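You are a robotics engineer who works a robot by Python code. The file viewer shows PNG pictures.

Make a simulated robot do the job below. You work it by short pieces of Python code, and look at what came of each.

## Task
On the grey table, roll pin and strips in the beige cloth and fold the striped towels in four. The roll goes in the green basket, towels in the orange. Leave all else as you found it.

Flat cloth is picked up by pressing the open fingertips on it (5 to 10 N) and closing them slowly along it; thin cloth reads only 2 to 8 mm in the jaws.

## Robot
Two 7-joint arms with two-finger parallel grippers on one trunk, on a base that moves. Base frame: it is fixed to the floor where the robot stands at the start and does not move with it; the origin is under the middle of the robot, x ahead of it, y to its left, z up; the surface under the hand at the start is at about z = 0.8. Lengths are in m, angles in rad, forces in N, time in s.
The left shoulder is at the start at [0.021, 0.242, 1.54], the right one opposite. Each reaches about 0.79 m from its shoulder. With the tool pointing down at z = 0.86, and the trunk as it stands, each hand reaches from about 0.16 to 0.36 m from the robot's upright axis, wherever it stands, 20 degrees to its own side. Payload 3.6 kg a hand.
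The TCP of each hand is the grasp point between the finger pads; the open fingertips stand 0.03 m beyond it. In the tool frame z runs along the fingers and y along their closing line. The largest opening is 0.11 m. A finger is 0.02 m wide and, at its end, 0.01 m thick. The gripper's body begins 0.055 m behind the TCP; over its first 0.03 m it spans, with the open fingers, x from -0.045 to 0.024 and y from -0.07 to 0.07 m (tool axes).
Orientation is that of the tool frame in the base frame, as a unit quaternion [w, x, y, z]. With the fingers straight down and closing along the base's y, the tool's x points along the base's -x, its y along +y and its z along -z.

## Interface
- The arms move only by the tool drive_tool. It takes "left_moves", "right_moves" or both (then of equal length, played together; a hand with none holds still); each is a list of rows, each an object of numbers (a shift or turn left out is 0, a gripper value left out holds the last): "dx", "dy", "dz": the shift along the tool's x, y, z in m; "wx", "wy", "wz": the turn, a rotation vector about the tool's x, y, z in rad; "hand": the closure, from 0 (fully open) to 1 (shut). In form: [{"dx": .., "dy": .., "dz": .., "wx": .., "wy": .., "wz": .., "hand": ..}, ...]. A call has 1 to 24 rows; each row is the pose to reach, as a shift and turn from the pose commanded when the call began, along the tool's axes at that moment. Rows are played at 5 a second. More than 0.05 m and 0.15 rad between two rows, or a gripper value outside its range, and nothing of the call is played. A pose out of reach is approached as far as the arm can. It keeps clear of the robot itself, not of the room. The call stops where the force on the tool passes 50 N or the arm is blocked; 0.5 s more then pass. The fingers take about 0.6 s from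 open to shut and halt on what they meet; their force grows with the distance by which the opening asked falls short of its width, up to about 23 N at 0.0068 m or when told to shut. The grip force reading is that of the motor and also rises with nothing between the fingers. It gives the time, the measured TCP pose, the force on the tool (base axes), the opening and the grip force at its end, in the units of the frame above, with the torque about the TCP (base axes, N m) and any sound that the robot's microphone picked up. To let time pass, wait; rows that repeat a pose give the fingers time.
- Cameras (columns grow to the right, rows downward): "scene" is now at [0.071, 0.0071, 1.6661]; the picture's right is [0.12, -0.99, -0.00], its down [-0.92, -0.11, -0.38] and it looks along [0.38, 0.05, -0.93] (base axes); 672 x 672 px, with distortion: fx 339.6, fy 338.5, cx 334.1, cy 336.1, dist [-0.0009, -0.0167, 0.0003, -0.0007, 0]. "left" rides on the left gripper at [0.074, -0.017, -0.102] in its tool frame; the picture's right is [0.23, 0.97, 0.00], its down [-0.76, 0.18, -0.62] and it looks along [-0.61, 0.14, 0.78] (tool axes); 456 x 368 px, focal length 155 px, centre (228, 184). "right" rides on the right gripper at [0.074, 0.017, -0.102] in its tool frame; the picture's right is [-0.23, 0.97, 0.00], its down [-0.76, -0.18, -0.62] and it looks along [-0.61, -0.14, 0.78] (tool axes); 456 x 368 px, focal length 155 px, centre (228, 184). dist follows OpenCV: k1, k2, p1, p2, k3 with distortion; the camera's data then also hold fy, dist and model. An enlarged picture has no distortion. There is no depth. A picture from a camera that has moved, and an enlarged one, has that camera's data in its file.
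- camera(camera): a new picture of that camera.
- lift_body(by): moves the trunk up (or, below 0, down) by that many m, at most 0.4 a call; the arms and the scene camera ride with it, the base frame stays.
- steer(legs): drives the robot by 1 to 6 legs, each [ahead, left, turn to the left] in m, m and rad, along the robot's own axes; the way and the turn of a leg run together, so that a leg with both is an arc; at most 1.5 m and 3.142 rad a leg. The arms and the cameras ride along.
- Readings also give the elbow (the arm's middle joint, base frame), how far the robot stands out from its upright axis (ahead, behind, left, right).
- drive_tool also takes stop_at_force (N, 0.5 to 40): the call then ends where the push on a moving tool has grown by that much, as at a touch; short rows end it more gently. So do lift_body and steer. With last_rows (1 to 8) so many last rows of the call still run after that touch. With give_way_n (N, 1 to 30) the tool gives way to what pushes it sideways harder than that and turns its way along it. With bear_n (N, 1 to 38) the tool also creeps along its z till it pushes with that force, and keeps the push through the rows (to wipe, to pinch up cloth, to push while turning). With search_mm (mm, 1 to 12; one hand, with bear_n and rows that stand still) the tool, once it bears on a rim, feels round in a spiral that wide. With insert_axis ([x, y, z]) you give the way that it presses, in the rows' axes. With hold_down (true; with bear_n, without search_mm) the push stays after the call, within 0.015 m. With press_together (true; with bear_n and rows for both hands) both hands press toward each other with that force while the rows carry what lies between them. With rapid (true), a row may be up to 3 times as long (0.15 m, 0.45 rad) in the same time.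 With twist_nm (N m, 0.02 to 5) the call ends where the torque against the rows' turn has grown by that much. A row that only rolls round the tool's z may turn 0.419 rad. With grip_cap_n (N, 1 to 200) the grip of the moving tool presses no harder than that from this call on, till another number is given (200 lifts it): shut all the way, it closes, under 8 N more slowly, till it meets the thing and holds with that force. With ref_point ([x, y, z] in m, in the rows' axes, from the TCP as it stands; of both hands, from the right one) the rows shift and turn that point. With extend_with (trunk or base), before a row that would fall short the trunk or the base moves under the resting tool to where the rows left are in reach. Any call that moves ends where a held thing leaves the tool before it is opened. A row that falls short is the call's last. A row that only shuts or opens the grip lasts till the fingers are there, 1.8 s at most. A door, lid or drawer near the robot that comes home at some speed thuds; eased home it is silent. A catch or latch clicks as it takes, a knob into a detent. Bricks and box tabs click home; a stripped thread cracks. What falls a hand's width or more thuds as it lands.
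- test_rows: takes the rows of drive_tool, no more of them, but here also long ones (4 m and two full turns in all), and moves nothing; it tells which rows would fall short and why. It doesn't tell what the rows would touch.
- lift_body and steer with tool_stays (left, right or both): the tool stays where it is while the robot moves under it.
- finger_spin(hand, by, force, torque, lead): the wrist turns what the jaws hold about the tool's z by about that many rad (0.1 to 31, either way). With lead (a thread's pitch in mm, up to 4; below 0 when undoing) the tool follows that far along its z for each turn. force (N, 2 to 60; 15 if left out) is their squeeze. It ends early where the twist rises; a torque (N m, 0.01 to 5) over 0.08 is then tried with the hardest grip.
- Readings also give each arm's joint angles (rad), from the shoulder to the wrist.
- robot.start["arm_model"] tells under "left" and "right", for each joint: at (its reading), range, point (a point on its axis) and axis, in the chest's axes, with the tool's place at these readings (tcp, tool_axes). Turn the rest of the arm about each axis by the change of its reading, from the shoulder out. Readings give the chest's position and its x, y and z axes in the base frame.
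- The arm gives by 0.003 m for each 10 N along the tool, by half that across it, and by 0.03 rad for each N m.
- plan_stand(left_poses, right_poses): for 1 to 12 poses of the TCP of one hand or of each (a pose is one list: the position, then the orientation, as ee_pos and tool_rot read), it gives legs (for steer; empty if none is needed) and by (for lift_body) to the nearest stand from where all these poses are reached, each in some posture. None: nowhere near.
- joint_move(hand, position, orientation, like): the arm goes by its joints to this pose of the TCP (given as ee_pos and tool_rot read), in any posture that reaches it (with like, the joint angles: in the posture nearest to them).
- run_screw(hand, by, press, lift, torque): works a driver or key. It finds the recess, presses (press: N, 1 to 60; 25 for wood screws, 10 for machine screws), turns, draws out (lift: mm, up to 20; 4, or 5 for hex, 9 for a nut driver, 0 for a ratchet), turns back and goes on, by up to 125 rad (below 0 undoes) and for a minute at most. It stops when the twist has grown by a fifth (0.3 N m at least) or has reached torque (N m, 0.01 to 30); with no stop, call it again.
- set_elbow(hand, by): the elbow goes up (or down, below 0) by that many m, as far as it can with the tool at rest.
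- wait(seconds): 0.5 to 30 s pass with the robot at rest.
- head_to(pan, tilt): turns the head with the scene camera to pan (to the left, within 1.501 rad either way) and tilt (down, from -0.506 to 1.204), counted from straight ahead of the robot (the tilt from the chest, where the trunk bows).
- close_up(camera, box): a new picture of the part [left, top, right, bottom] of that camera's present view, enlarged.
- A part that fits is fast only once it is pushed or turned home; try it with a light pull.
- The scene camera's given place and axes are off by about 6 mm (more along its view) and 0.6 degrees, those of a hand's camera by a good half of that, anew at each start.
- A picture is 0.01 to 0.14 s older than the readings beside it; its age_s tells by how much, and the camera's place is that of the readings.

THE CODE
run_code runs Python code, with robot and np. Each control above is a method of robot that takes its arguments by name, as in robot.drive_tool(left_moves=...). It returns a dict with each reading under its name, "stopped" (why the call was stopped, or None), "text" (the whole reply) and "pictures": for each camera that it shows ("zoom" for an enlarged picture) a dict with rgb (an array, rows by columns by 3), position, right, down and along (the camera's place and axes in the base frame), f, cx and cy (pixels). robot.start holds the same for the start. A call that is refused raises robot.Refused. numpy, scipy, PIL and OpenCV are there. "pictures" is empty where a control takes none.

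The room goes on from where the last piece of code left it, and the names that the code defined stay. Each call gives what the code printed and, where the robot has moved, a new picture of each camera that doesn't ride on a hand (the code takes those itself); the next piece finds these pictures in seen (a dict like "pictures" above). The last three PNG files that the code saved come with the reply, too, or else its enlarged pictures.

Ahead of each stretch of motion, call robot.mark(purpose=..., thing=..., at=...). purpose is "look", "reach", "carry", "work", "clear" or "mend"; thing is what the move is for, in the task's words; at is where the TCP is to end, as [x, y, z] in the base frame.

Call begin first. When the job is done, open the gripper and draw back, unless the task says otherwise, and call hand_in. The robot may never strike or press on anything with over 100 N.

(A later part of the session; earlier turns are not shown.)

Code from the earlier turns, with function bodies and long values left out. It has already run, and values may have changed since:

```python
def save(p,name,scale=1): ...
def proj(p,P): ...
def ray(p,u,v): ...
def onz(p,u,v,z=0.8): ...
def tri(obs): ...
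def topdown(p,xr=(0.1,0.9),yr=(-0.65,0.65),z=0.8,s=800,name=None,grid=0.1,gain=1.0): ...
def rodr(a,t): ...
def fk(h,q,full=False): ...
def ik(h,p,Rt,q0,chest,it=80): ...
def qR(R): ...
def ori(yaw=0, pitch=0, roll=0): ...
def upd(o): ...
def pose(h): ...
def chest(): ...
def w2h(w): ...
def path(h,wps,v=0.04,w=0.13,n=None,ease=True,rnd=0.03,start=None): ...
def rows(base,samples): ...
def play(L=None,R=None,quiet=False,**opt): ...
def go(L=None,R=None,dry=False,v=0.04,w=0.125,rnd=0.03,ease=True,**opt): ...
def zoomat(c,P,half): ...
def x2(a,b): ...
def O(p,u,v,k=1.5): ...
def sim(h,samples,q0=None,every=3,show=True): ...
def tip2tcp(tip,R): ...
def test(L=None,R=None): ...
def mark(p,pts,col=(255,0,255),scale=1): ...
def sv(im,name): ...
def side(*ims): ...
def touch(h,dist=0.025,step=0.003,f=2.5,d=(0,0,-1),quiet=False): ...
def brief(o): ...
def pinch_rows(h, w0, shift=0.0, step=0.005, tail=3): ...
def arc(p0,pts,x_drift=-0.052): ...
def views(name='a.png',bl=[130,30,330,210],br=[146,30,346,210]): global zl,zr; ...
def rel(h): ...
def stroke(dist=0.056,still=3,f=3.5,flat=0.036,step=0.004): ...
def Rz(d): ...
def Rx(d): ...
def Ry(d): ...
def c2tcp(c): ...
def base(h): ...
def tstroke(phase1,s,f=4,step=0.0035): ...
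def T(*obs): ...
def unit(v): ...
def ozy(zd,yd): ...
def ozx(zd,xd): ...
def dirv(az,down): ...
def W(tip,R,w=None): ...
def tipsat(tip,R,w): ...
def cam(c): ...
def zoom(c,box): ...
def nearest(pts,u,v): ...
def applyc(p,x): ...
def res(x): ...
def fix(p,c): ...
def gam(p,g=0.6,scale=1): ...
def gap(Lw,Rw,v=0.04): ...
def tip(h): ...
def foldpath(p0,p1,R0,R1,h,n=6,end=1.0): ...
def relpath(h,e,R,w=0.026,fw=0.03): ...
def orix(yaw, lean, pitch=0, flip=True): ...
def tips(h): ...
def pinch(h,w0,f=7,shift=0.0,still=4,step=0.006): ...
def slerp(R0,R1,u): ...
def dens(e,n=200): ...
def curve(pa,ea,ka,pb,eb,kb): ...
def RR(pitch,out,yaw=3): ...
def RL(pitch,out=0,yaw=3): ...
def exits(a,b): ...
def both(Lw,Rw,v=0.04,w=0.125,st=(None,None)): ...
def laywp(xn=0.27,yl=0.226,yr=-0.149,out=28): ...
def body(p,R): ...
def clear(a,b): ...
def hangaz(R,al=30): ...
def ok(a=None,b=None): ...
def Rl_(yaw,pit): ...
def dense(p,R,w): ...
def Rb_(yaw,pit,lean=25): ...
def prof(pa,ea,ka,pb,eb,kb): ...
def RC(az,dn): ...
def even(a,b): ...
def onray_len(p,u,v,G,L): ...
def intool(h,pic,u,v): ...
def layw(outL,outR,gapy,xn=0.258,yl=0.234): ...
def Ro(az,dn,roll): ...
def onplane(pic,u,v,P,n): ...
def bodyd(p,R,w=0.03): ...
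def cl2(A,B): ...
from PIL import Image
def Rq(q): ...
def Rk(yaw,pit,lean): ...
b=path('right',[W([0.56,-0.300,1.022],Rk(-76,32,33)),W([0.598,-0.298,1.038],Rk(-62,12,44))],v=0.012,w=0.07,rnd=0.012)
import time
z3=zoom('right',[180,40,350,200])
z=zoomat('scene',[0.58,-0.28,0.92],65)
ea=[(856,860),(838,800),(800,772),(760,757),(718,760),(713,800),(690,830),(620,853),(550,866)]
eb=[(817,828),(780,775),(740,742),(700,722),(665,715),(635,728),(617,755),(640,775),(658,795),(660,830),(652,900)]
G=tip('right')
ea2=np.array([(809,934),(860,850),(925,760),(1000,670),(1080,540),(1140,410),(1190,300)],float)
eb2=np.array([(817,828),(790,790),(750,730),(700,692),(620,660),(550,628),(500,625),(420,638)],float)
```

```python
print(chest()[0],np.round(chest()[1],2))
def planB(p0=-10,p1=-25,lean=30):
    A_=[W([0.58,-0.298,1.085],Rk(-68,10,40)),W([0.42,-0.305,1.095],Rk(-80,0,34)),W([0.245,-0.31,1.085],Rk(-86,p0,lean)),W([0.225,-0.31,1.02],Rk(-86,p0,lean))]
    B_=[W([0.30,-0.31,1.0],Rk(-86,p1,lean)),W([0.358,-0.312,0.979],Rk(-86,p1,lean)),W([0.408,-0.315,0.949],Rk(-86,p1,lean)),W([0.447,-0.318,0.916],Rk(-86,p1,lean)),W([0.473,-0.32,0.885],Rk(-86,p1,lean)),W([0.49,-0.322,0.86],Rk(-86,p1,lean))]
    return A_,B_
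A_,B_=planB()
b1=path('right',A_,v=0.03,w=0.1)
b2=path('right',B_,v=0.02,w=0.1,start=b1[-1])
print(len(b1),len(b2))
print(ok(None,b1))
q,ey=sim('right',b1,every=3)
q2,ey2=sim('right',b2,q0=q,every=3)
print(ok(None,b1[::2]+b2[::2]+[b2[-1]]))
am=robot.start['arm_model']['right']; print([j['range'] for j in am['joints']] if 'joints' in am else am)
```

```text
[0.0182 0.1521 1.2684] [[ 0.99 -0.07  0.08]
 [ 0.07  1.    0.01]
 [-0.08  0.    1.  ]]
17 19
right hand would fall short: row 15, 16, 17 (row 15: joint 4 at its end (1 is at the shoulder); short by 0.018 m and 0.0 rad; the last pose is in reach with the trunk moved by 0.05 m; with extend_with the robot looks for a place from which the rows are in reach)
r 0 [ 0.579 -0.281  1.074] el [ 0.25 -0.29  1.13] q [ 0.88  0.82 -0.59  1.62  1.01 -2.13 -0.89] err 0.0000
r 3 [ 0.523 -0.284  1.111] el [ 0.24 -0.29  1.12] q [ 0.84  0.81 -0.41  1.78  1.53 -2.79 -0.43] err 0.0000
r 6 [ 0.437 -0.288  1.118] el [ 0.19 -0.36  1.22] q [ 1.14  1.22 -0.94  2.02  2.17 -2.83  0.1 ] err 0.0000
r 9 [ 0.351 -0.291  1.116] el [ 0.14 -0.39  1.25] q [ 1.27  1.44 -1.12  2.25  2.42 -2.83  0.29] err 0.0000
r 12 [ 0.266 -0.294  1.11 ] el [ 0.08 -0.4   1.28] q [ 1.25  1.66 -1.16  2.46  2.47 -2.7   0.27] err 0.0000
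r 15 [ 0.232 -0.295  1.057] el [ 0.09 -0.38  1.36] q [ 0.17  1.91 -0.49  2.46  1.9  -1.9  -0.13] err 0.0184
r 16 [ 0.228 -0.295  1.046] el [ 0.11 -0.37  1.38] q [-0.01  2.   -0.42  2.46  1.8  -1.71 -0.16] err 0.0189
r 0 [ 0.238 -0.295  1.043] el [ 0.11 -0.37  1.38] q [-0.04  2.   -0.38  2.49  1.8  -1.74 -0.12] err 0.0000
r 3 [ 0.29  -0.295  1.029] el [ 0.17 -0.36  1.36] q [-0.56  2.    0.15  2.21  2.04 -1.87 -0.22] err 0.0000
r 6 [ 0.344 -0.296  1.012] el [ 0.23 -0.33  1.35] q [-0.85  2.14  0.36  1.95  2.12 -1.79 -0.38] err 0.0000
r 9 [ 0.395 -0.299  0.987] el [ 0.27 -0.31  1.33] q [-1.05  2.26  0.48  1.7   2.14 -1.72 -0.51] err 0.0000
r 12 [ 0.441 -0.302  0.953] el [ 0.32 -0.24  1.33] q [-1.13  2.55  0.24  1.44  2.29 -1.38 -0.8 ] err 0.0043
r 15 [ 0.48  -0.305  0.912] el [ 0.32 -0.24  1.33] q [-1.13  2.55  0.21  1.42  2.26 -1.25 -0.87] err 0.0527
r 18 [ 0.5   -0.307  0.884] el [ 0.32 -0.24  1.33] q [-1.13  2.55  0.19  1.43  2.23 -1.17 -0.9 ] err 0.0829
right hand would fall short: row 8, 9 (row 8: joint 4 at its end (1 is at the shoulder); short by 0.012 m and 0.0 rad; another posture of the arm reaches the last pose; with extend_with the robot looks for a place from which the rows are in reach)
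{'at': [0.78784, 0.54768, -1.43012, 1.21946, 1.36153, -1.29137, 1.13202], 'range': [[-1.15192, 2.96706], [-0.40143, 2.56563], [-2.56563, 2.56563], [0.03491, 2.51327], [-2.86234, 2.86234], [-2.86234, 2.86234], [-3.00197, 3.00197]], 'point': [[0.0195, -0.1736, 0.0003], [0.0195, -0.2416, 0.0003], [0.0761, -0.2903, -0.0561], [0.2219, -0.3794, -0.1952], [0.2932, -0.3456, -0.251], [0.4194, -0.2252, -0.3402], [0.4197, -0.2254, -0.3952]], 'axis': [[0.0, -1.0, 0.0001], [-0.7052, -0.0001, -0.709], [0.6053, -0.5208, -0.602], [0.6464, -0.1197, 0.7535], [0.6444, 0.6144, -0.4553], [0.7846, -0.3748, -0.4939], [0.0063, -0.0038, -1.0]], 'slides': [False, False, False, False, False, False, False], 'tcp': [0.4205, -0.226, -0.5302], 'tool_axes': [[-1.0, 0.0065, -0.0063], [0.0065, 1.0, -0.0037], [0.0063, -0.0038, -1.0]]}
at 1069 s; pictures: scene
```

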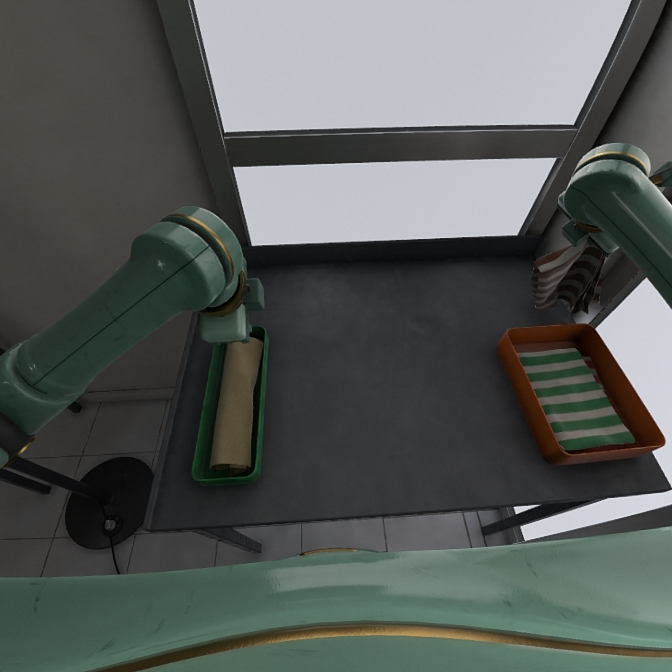

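```python
def Rg(yaw,pit,lean): return orix(yaw,lean,pit)
print(np.round(Rg(-62,12,44)-Rk(-62,12,44),2))
def planC(lean=20,yawf=94,pit0=5,pit=28):
    A_=[W([0.585,-0.28,1.07],Rg(-100,10,32)),W([0.575,-0.26,1.085],Rg(-150,8,22)),W([0.58,-0.26,1.085],Rg(-210,6,18)),W([0.595,-0.27,1.075],Rg(yawf,pit0,lean)),W([0.60,-0.28,1.02],Rg(yawf,pit0+5,lean))]
    B_=[W([0.525,-0.283,1.0],Rg(yawf,pit-6,lean)),W([0.47,-0.284,0.979],Rg(yawf,pit,lean)),W([0.42,-0.285,0.949],Rg(yawf,pit,lean)),W([0.381,-0.285,0.916],Rg(yawf,pit,lean)),W([0.355,-0.285,0.885],Rg(yawf,pit,lean)),W([0.339,-0.285,0.86],Rg(yawf,pit,lean))]
    return A_,B_
for lean in (15,28):
    A_,B_=planC(lean)
    b1=path('right',A_,v=0.025,w=0.14)
    b2=path('right',B_,v=0.02,w=0.1,start=b1[-1])
    print('lean',lean,len(b1),len(b2))
    q,ey=sim('right',b1,every=4)
    q2,ey2=sim('right',b2,q0=q,every=4)
    print(ok(None,b1[::3]+b2[::3]+[b2[-1]]))
```

```text
[[-0.02 -0.    0.01]
 [ 0.06 -0.01 -0.06]
 [ 0.06  0.02  0.06]]
lean 15 32 19
r 0 [ 0.584 -0.279  1.062] el [ 0.25 -0.29  1.12] q [ 0.88  0.79 -0.6   1.58  0.97 -2.11 -0.86] err 0.0000
r 4 [ 0.583 -0.268  1.087] el [ 0.3  -0.22  1.13] q [ 1.02  0.54 -0.4   1.33  1.18 -2.66 -0.37] err 0.0000
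r 8 [ 0.582 -0.26   1.104] el [ 0.34 -0.13  1.15] q [ 1.19  0.17  0.2   1.    0.65 -2.82 -0.19] err 0.0000
r 12 [ 0.581 -0.255  1.113] el [ 0.36 -0.12  1.21] q [ 1.4   0.13  0.54  0.72  0.46 -2.82  0.26] err 0.0000
r 16 [ 0.583 -0.26   1.114] el [ 0.36 -0.16  1.26] q [ 1.54  0.23  0.69  0.43  0.35 -2.68  0.73] err 0.0000
r 20 [ 0.586 -0.266  1.113] el [ 0.35 -0.18  1.26] q [ 1.58  0.3   0.83  0.37  0.32 -2.6   1.18] err 0.0002
r 24 [ 0.59  -0.273  1.108] el [ 0.36 -0.16  1.24] q [ 1.52  0.24  0.97  0.6   0.28 -2.59  1.58] err 0.0000
r 28 [ 0.594 -0.282  1.082] el [ 0.36 -0.15  1.21] q [ 1.42  0.19  1.01  0.8   0.26 -2.47  1.75] err 0.0000
r 31 [ 0.596 -0.288  1.049] el [ 0.35 -0.15  1.19] q [ 1.33  0.19  0.98  0.84  0.3  -2.36  1.65] err 0.0002
r 0 [ 0.586 -0.288  1.046] el [ 0.35 -0.14  1.17] q [ 1.3   0.15  1.02  0.96  0.32 -2.41  1.63] err 0.0000
r 4 [ 0.516 -0.291  1.027] el [ 0.34 -0.08  1.13] q [ 1.17 -0.04  1.19  1.52  0.47 -2.58  1.42] err 0.0000
r 8 [ 0.447 -0.292  0.998] el [ 0.32 -0.06  1.11] q [ 1.1  -0.12  1.37  1.82  0.62 -2.7   1.25] err 0.0000
r 12 [ 0.384 -0.293  0.955] el [ 0.31 -0.05  1.08] q [ 1.03 -0.14  1.52  1.95  0.72 -2.77  1.13] err 0.0000
r 16 [ 0.336 -0.293  0.902] el [ 0.27 -0.05  1.05] q [ 0.88 -0.15  1.62  1.97  0.83 -2.72  1.02] err 0.0000
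r 18 [ 0.326 -0.293  0.886] el [ 0.26 -0.05  1.03] q [ 0.82 -0.16  1.63  1.96  0.85 -2.68  0.99] err 0.0001
right hand would fall short: row 9, 10, 11, 12, 13, 14, 15, 16, 17, 18, 19 (row 9: joint 7 at its end (1 is at the shoulder); short by 0.003 m and 1.466 rad; another posture of the arm reaches the last pose; with extend_with the robot looks for a place from which the rows are in reach)
lean 28 33 19
r 0 [ 0.584 -0.28   1.062] el [ 0.25 -0.29  1.12] q [ 0.88  0.8  -0.6   1.59  0.97 -2.1  -0.87] err 0.0000
r 4 [ 0.583 -0.268  1.087] el [ 0.3  -0.22  1.12] q [ 1.01  0.55 -0.41  1.34  1.18 -2.64 -0.39] err 0.0000
r 8 [ 0.582 -0.26   1.103] el [ 0.34 -0.13  1.15] q [ 1.17  0.17  0.18  1.02  0.67 -2.82 -0.2 ] err 0.0000
r 12 [ 0.581 -0.255  1.113] el [ 0.36 -0.12  1.21] q [ 1.38  0.13  0.52  0.75  0.47 -2.83  0.22] err 0.0000
r 16 [ 0.583 -0.26   1.114] el [ 0.36 -0.15  1.25] q [ 1.53  0.22  0.68  0.46  0.36 -2.7   0.68] err 0.0000
r 20 [ 0.585 -0.265  1.114] el [ 0.35 -0.18  1.27] q [ 1.59  0.3   0.8   0.34  0.32 -2.59  1.11] err 0.0002
r 24 [ 0.59  -0.275  1.107] el [ 0.34 -0.22  1.27] q [ 1.57  0.46  0.36  0.23  0.97 -2.53  1.64] err 0.0059
r 28 [ 0.594 -0.285  1.091] el [ 0.33 -0.24  1.26] q [ 1.53  0.53  0.41  0.2   0.98 -2.33  1.89] err 0.0003
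r 32 [ 0.596 -0.294  1.046] el [ 0.33 -0.23  1.21] q [ 1.35  0.51  0.46  0.38  1.03 -2.28  1.8 ] err 0.0003
r 0 [ 0.587 -0.294  1.044] el [ 0.32 -0.22  1.18] q [ 1.23  0.45  0.57  0.63  1.13 -2.49  1.93] err 0.0003
r 4 [ 0.517 -0.297  1.024] el [ 0.25 -0.23  1.07] q [ 0.73  0.47  0.54  1.31  1.86 -2.75  2.29] err 0.0001
r 8 [ 0.448 -0.298  0.996] el [ 0.18 -0.22  1.01] q [ 0.43  0.41  0.71  1.62  2.   -2.74  2.25] err 0.0000
r 12 [ 0.386 -0.299  0.953] el [ 0.13 -0.2   0.98] q [ 0.24  0.32  0.85  1.76  2.04 -2.76  2.17] err 0.0000
r 16 [ 0.338 -0.299  0.9  ] el [ 0.11 -0.16  0.97] q [ 0.2   0.16  1.03  1.77  1.97 -2.83  1.99] err 0.0000
r 18 [ 0.327 -0.299  0.884] el [ 0.11 -0.15  0.96] q [ 0.21  0.12  1.08  1.75  1.91 -2.83  1.9 ] err 0.0003
right hand would fall short: row 9, 10, 11, 12, 13, 14, 15, 16, 17, 18, 19 (row 9: the arm is stretched; short by 0.01 m and 0.384 rad; another posture of the arm reaches the last pose; with extend_with the robot looks for a place from which the rows are in reach)
at 1069 s; pictures: scene
```

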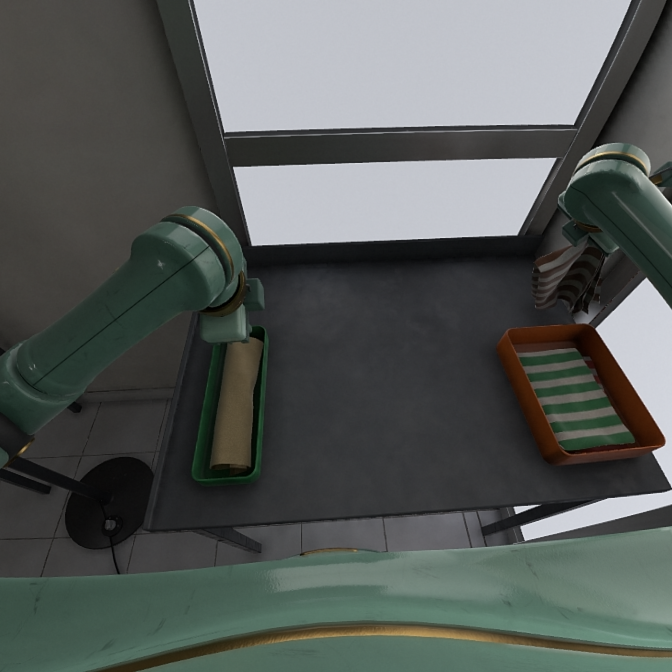

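```python
Rt=Rk(-35,20,20)
b=path('right',[W([0.598,-0.298,1.036],Rt)],v=0.012,w=0.07)
t=ok(None,b);print(len(b),t)
q,ey=sim('right',b,every=4)
assert 'every row' in t
robot.mark(purpose="mend",thing="brown striped towel",at=[float(v) for v in b[-1][0]])
r=play(None,b)
print(tip('right'))
time.sleep(0.8)
z3=zoom('right',[170,50,340,210])
Image.fromarray(np.array(gam(z3,0.55))).resize((1368,1104),Image.LANCZOS).save('a.png')
z=zoomat('scene',[0.58,-0.28,0.92],65); Image.fromarray(np.array(gam(z,0.6))).resize((1344,1344)).save('b.png')
```

```text
12 every row is in reach
r 0 [ 0.584 -0.282  1.059] el [ 0.24 -0.3   1.13] q [ 0.85  0.85 -0.61  1.62  0.97 -1.99 -0.97] err 0.0000
r 4 [ 0.584 -0.289  1.06 ] el [ 0.22 -0.32  1.14] q [ 0.83  0.95 -0.55  1.61  1.15 -1.77 -1.27] err 0.0000
r 8 [ 0.584 -0.296  1.061] el [ 0.21 -0.33  1.15] q [ 0.83  1.   -0.48  1.51  1.39 -1.65 -1.61] err 0.0000
r 11 [ 0.584 -0.3    1.062] el [ 0.21 -0.33  1.15] q [ 0.84  1.   -0.44  1.42  1.55 -1.64 -1.8 ] err 0.0003
t=1071.6 stop=None
 l p=[0.4278, 0.2894, 1.0274] F=[0.6, -0.3, 0.4] w=0.0259 gf=0.1 q=[0.88, 0.44, -0.94, 2.1, 1.54, -2.47, 0.52] el=[0.24, 0.52, 1.08]
 r p=[0.5836, -0.2996, 1.0625] F=[-0.9, -0.6, 0.4] w=0.0035 gf=23.3 q=[0.84, 1.0, -0.44, 1.43, 1.54, -1.64, -1.8] el=[0.21, -0.33, 1.15]
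 !! stops so far: 1
[ 0.5981 -0.2982  1.0363]
at 1072 s; pictures: scene, a.png, b.png
```

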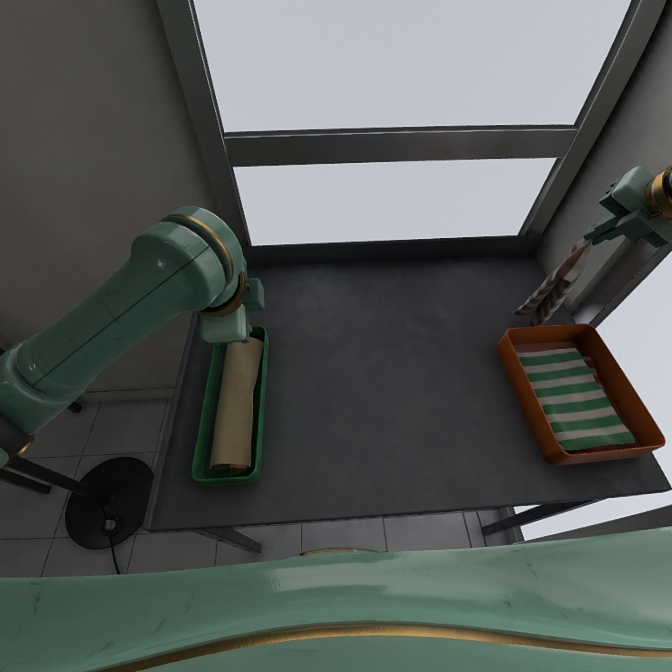

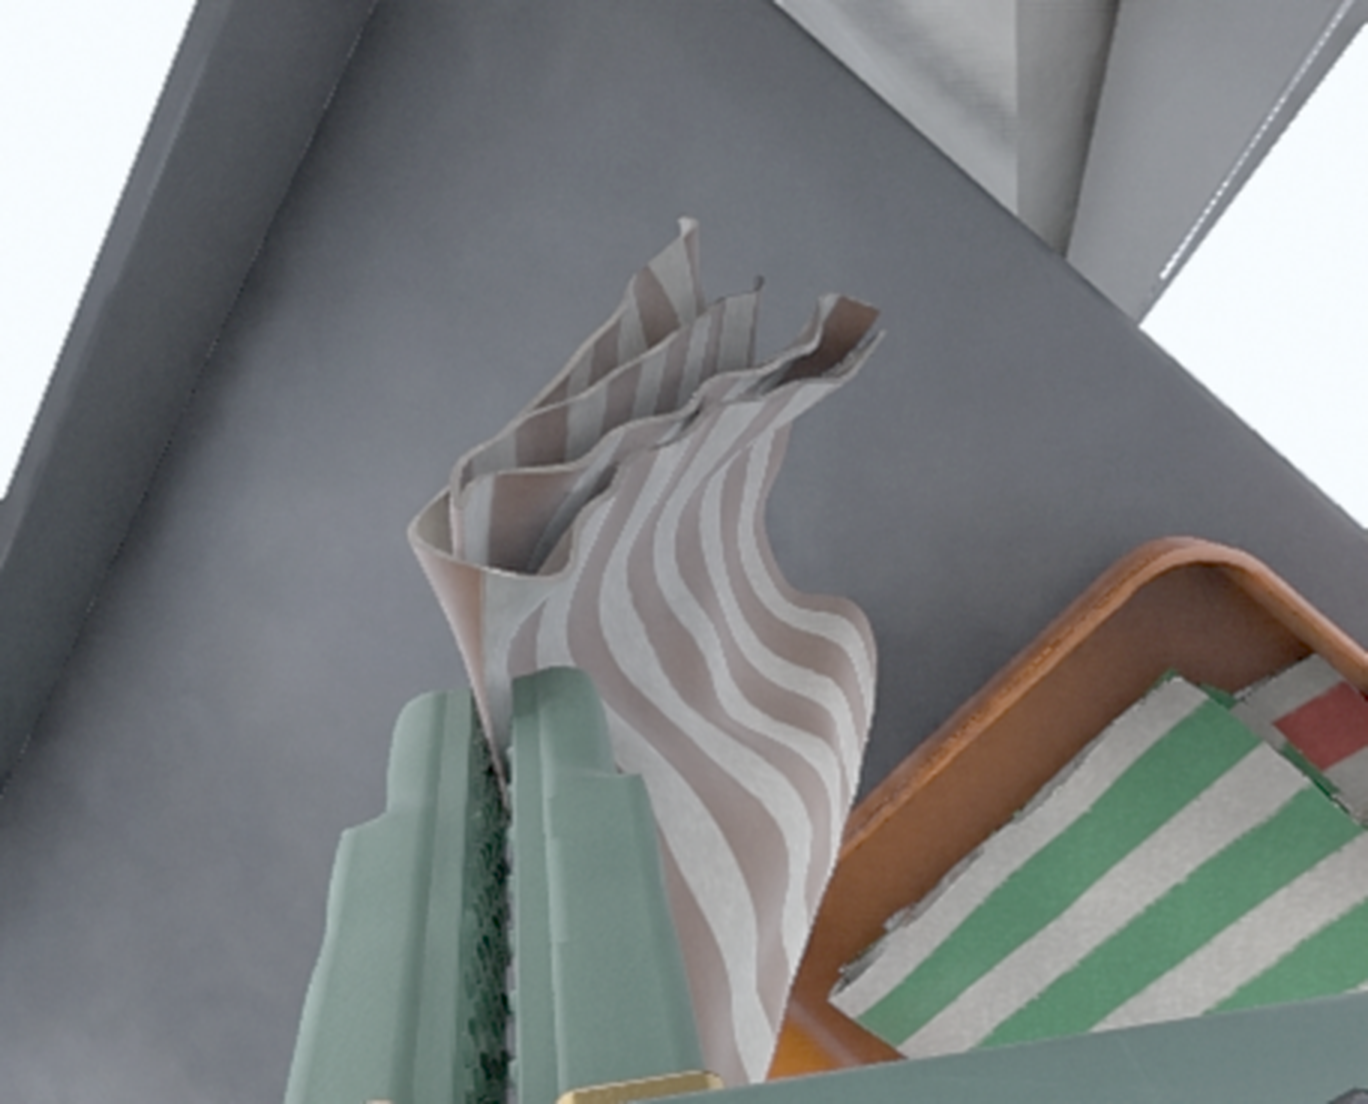

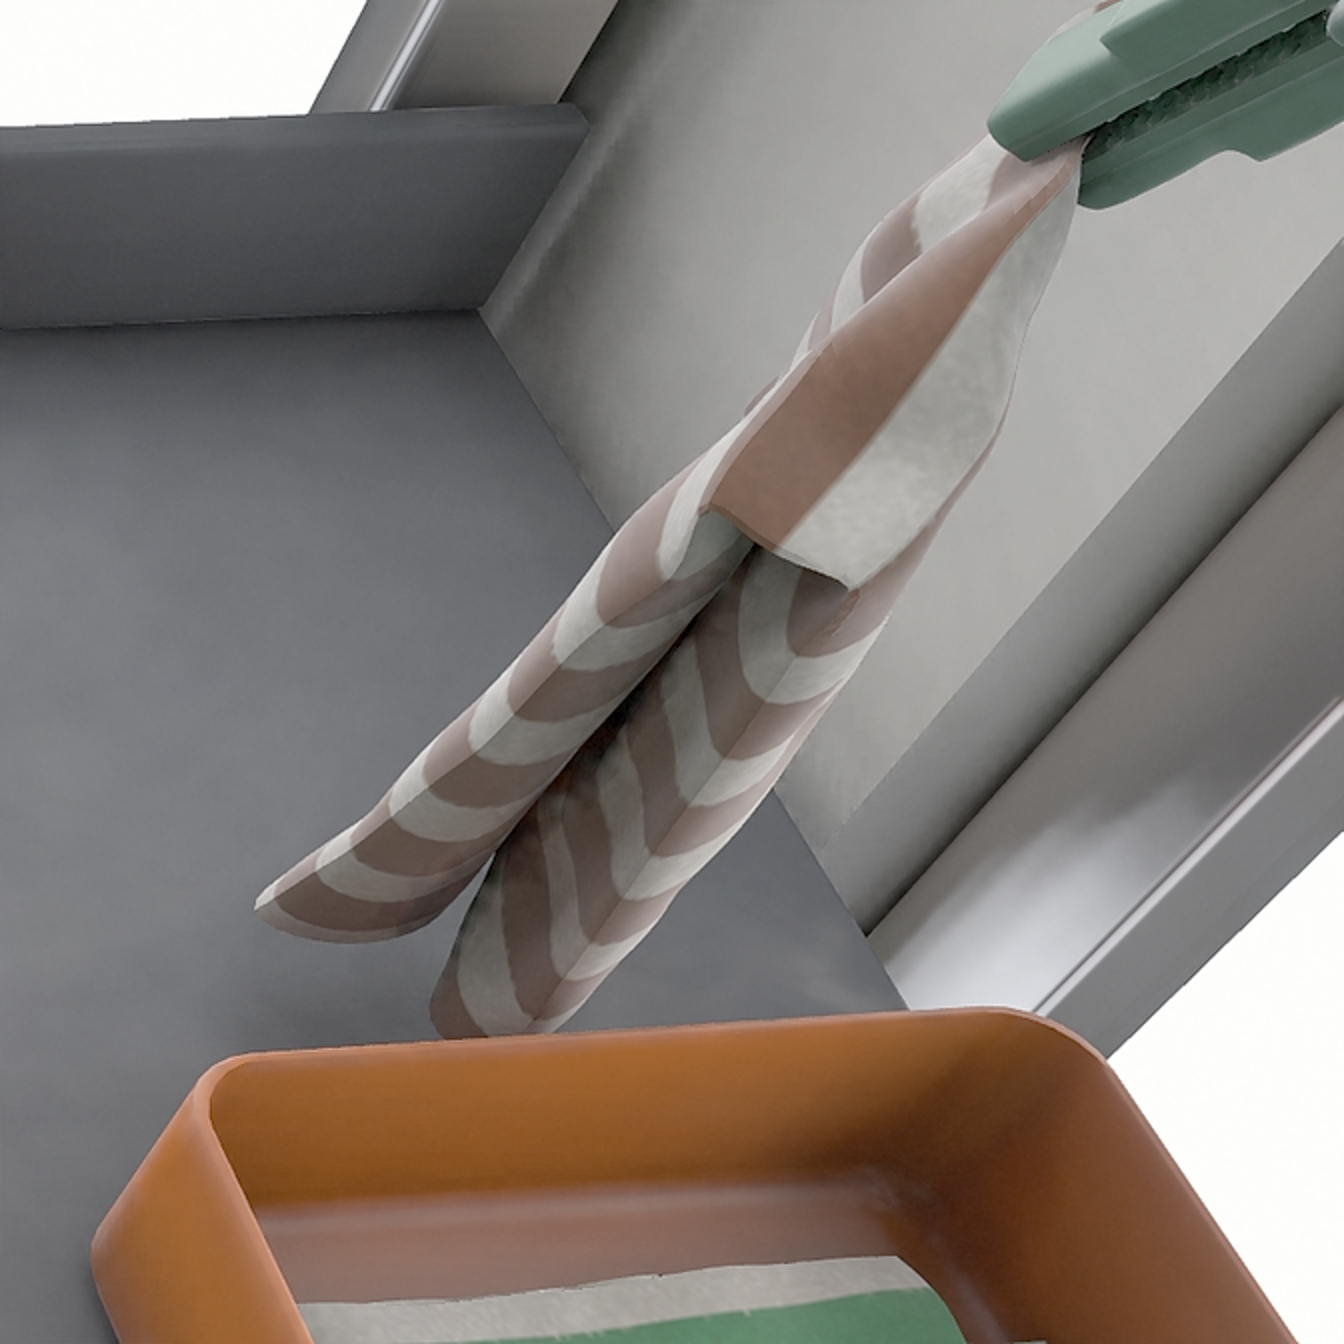

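```python
for u,v in [(883,333),(840,378),(787,430),(765,520),(795,590),(850,600),(877,660),(760,277),(688,218)]:
    print((u,v),np.round(onz(z3,u/3,v/3,0.845),3),np.round(onz(z3,u/3,v/3,0.83),3))
G=tip('right')
print(onray_len(z,525/2,1036/2,G,0.213)[1],onray_len(z,256/2,908/2,G,0.213)[1])
print(onray_len(z,850/2,588/2,G,0.098),onray_len(z,712/2,507/2,G,0.098))
```

```text
(883, 333) [ 0.629 -0.366  0.845] [ 0.631 -0.366  0.83 ]
(840, 378) [ 0.629 -0.352  0.845] [ 0.631 -0.352  0.83 ]
(787, 430) [ 0.63  -0.335  0.845] [ 0.633 -0.333  0.83 ]
(765, 520) [ 0.617 -0.315  0.845] [ 0.619 -0.313  0.83 ]
(795, 590) [ 0.597 -0.308  0.845] [ 0.598 -0.305  0.83 ]
(850, 600) [ 0.584 -0.316  0.845] [ 0.585 -0.314  0.83 ]
(877, 660) [ 0.567 -0.311  0.845] [ 0.566 -0.308  0.83 ]
(760, 277) [ 0.663 -0.355  0.845] [ 0.667 -0.355  0.83 ]
(688, 218) [ 0.688 -0.352  0.845] [ 0.694 -0.352  0.83 ]
[ 0.5628 -0.2942  0.8263] [ 0.5946 -0.2438  0.8304]
[array([ 0.5222, -0.2464,  1.0023]), array([ 0.5852, -0.3081,  0.9397])] [array([ 0.5377, -0.2274,  1.0056]), array([ 0.6077, -0.2903,  0.9391])]
at 1072 s; pictures: none, as the robot has not moved
```

```python
b=path('right',[W([0.592,-0.303,1.026],Rk(-52,22,17)),W([0.56,-0.299,1.012],Rk(-62,25,16)),W([0.52,-0.294,1.002],Rk(-66,30,17))],v=0.011,w=0.06,rnd=0.012)
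t=ok(None,b);print(len(b),t)
q,ey=sim('right',b,every=4)
assert 'every row' in t and ey[:,1].min()>-0.41
robot.mark(purpose="carry",thing="brown striped towel",at=[float(v) for v in b[-1][0]])
r=play(None,b)
print(tip('right'))
z3=zoom('right',[170,50,340,210])
Image.fromarray(np.array(gam(z3,0.55))).resize((1368,1104),Image.LANCZOS).save('a.png')
z=zoomat('scene',[0.55,-0.28,0.9],65); Image.fromarray(np.array(gam(z,0.6))).resize((1344,1344)).save('b.png')
```

```text
14 every row is in reach
r 0 [ 0.583 -0.3    1.061] el [ 0.21 -0.33  1.15] q [ 0.84  1.   -0.44  1.43  1.53 -1.64 -1.76] err 0.0001
r 4 [ 0.577 -0.302  1.053] el [ 0.21 -0.34  1.15] q [ 0.81  1.01 -0.45  1.48  1.47 -1.64 -1.49] err 0.0002
r 8 [ 0.544 -0.297  1.038] el [ 0.17 -0.35  1.15] q [ 0.64  1.11 -0.42  1.68  1.4  -1.56 -1.18] err 0.0000
r 12 [ 0.507 -0.291  1.028] el [ 0.13 -0.38  1.17] q [ 0.39  1.26 -0.35  1.88  1.28 -1.37 -1.  ] err 0.0000
r 13 [ 0.503 -0.291  1.027] el [ 0.13 -0.38  1.18] q [ 0.36  1.27 -0.34  1.9   1.26 -1.34 -0.97] err 0.0000
t=1075.3 stop=None
 l p=[0.4277, 0.2894, 1.0274] F=[0.6, -0.4, 0.7] w=0.0259 gf=0.0 q=[0.88, 0.44, -0.94, 2.1, 1.54, -2.47, 0.52] el=[0.24, 0.52, 1.08]
 r p=[0.5037, -0.2907, 1.0269] F=[-1.0, -0.9, 0.5] w=0.0035 gf=23.5 q=[0.38, 1.28, -0.36, 1.9, 1.28, -1.35, -0.97] el=[0.13, -0.38, 1.18]
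 !! stops so far: 1
[ 0.5205 -0.2938  1.0022]
at 1076 s; pictures: scene, a.png, b.png
```

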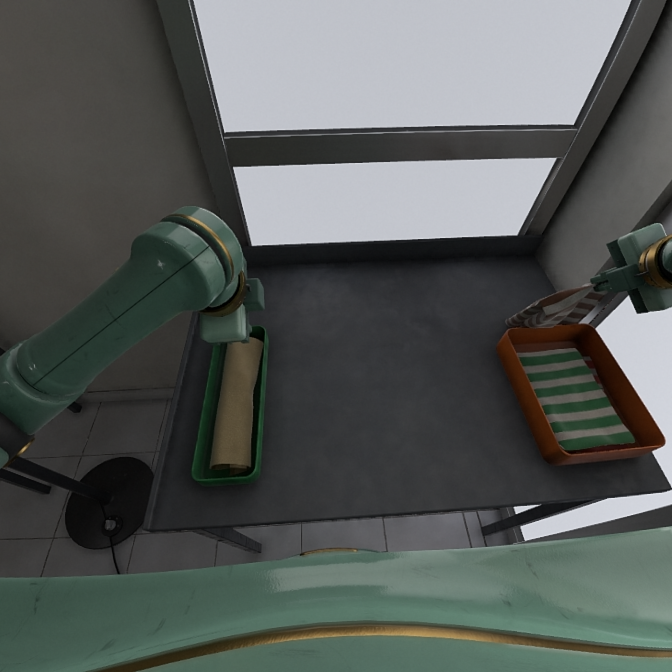

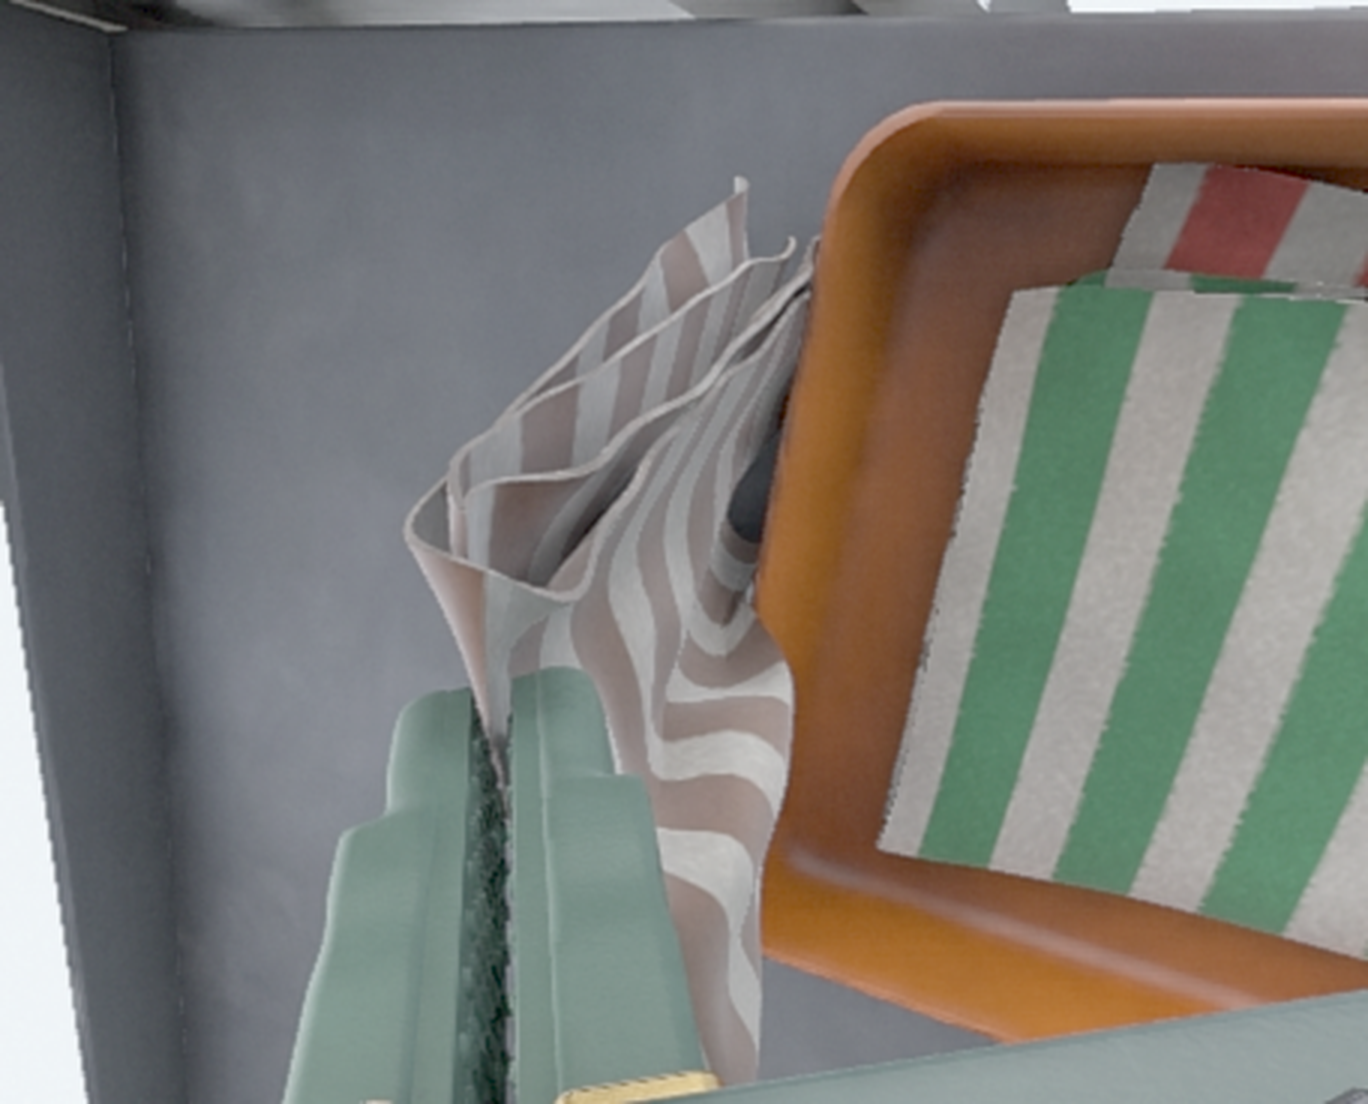

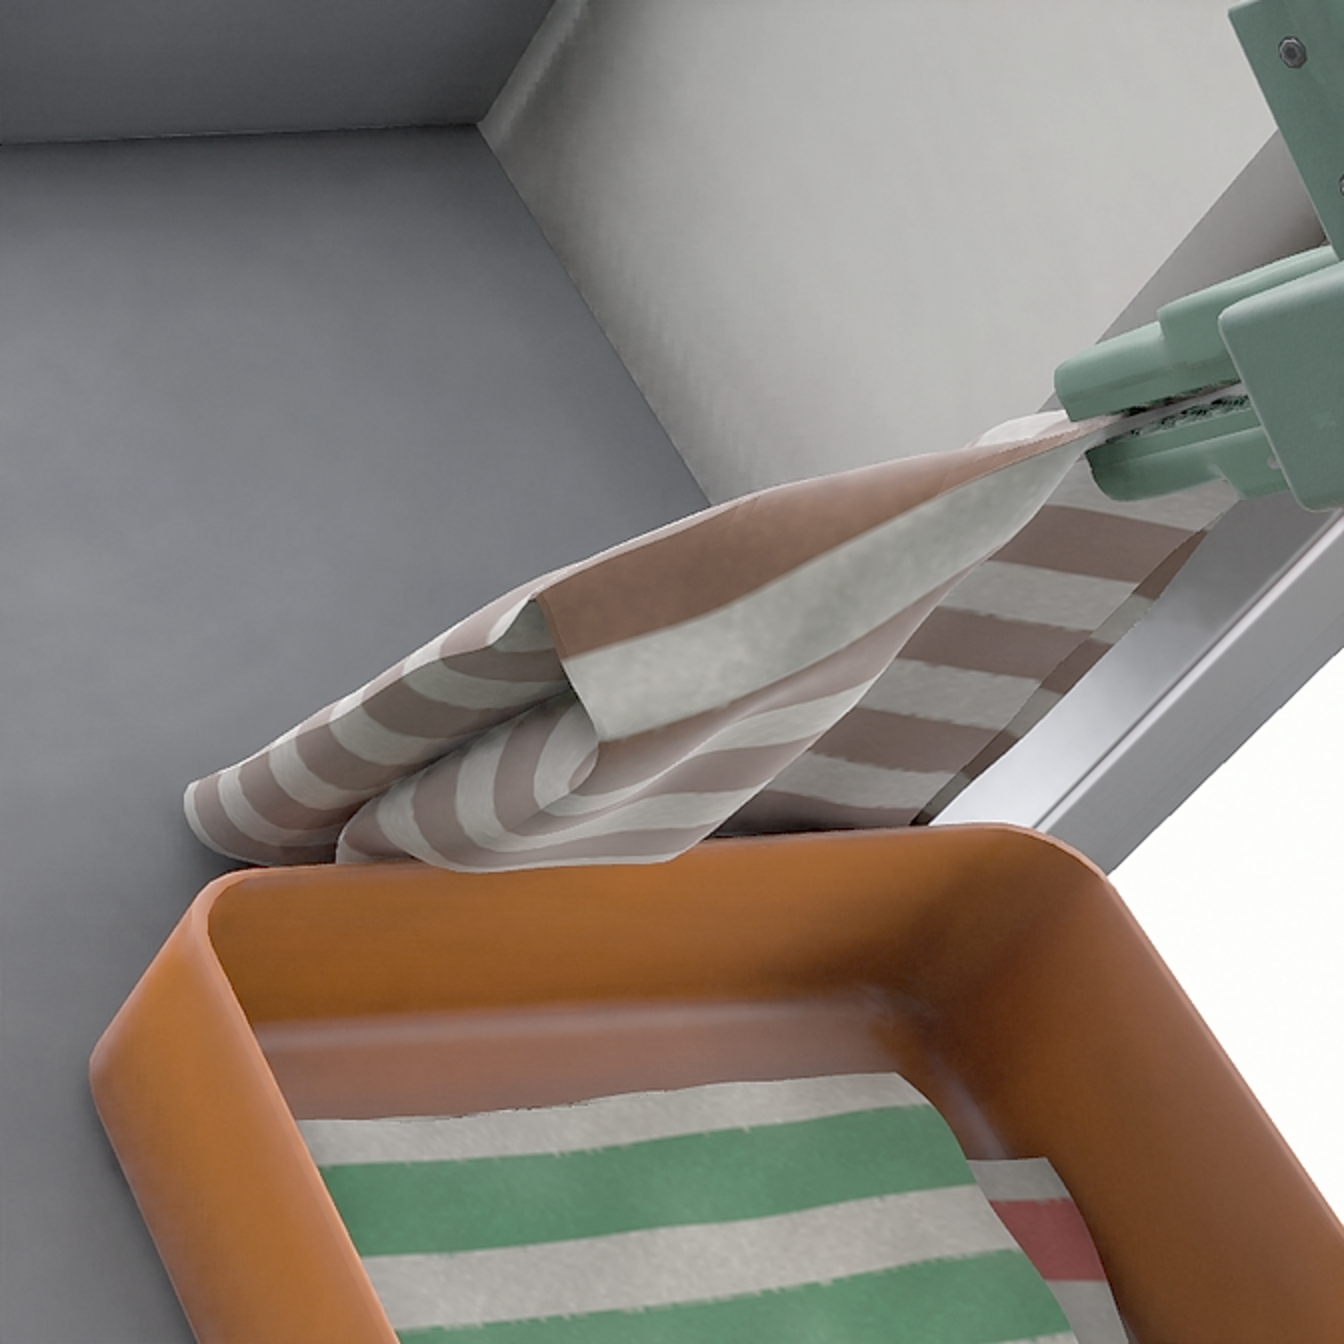

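```python
b=path('right',[W([0.497,-0.298,0.996],Rk(-77,33,21)),W([0.468,-0.304,0.982],Rk(-82,37,25))],v=0.009,w=0.06,rnd=0.012)
t=ok(None,b);print(len(b),t)
q,ey=sim('right',b,every=4)
assert 'every row' in t and ey[:,1].min()>-0.41
robot.mark(purpose="carry",thing="brown striped towel",at=[float(v) for v in b[-1][0]])
r=play(None,b)
print(tip('right'))
z3=zoom('right',[170,50,340,210])
Image.fromarray(np.array(gam(z3,0.55))).resize((1368,1104),Image.LANCZOS).save('a.png')
z=zoomat('scene',[0.52,-0.28,0.9],65); Image.fromarray(np.array(gam(z,0.6))).resize((1344,1344)).save('b.png')
```

```text
10 every row is in reach
r 0 [ 0.5   -0.291  1.026] el [ 0.13 -0.38  1.18] q [ 0.36  1.28 -0.36  1.92  1.24 -1.36 -0.91] err 0.0000
r 4 [ 0.479 -0.29   1.018] el [ 0.12 -0.38  1.18] q [ 0.27  1.3  -0.36  2.04  1.05 -1.45 -0.54] err 0.0000
r 8 [ 0.453 -0.292  1.005] el [ 0.11 -0.39  1.18] q [ 0.14  1.33 -0.36  2.14  0.87 -1.51 -0.27] err 0.0000
r 9 [ 0.45  -0.293  1.003] el [ 0.1  -0.39  1.18] q [ 0.12  1.33 -0.36  2.15  0.85 -1.52 -0.23] err 0.0002
t=1077.9 stop=None
 l p=[0.4277, 0.2895, 1.0274] F=[0.6, -0.3, 0.7] w=0.0259 gf=0.1 q=[0.88, 0.44, -0.94, 2.1, 1.54, -2.47, 0.52] el=[0.24, 0.52, 1.08]
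 r p=[0.4496, -0.2923, 1.0028] F=[-1.0, -0.4, 0.6] w=0.0035 gf=22.7 q=[0.12, 1.34, -0.36, 2.15, 0.85, -1.51, -0.22] el=[0.1, -0.39, 1.19]
 !! stops so far: 1
[ 0.4676 -0.3037  0.9817]
at 1078 s; pictures: scene, a.png, b.png
```

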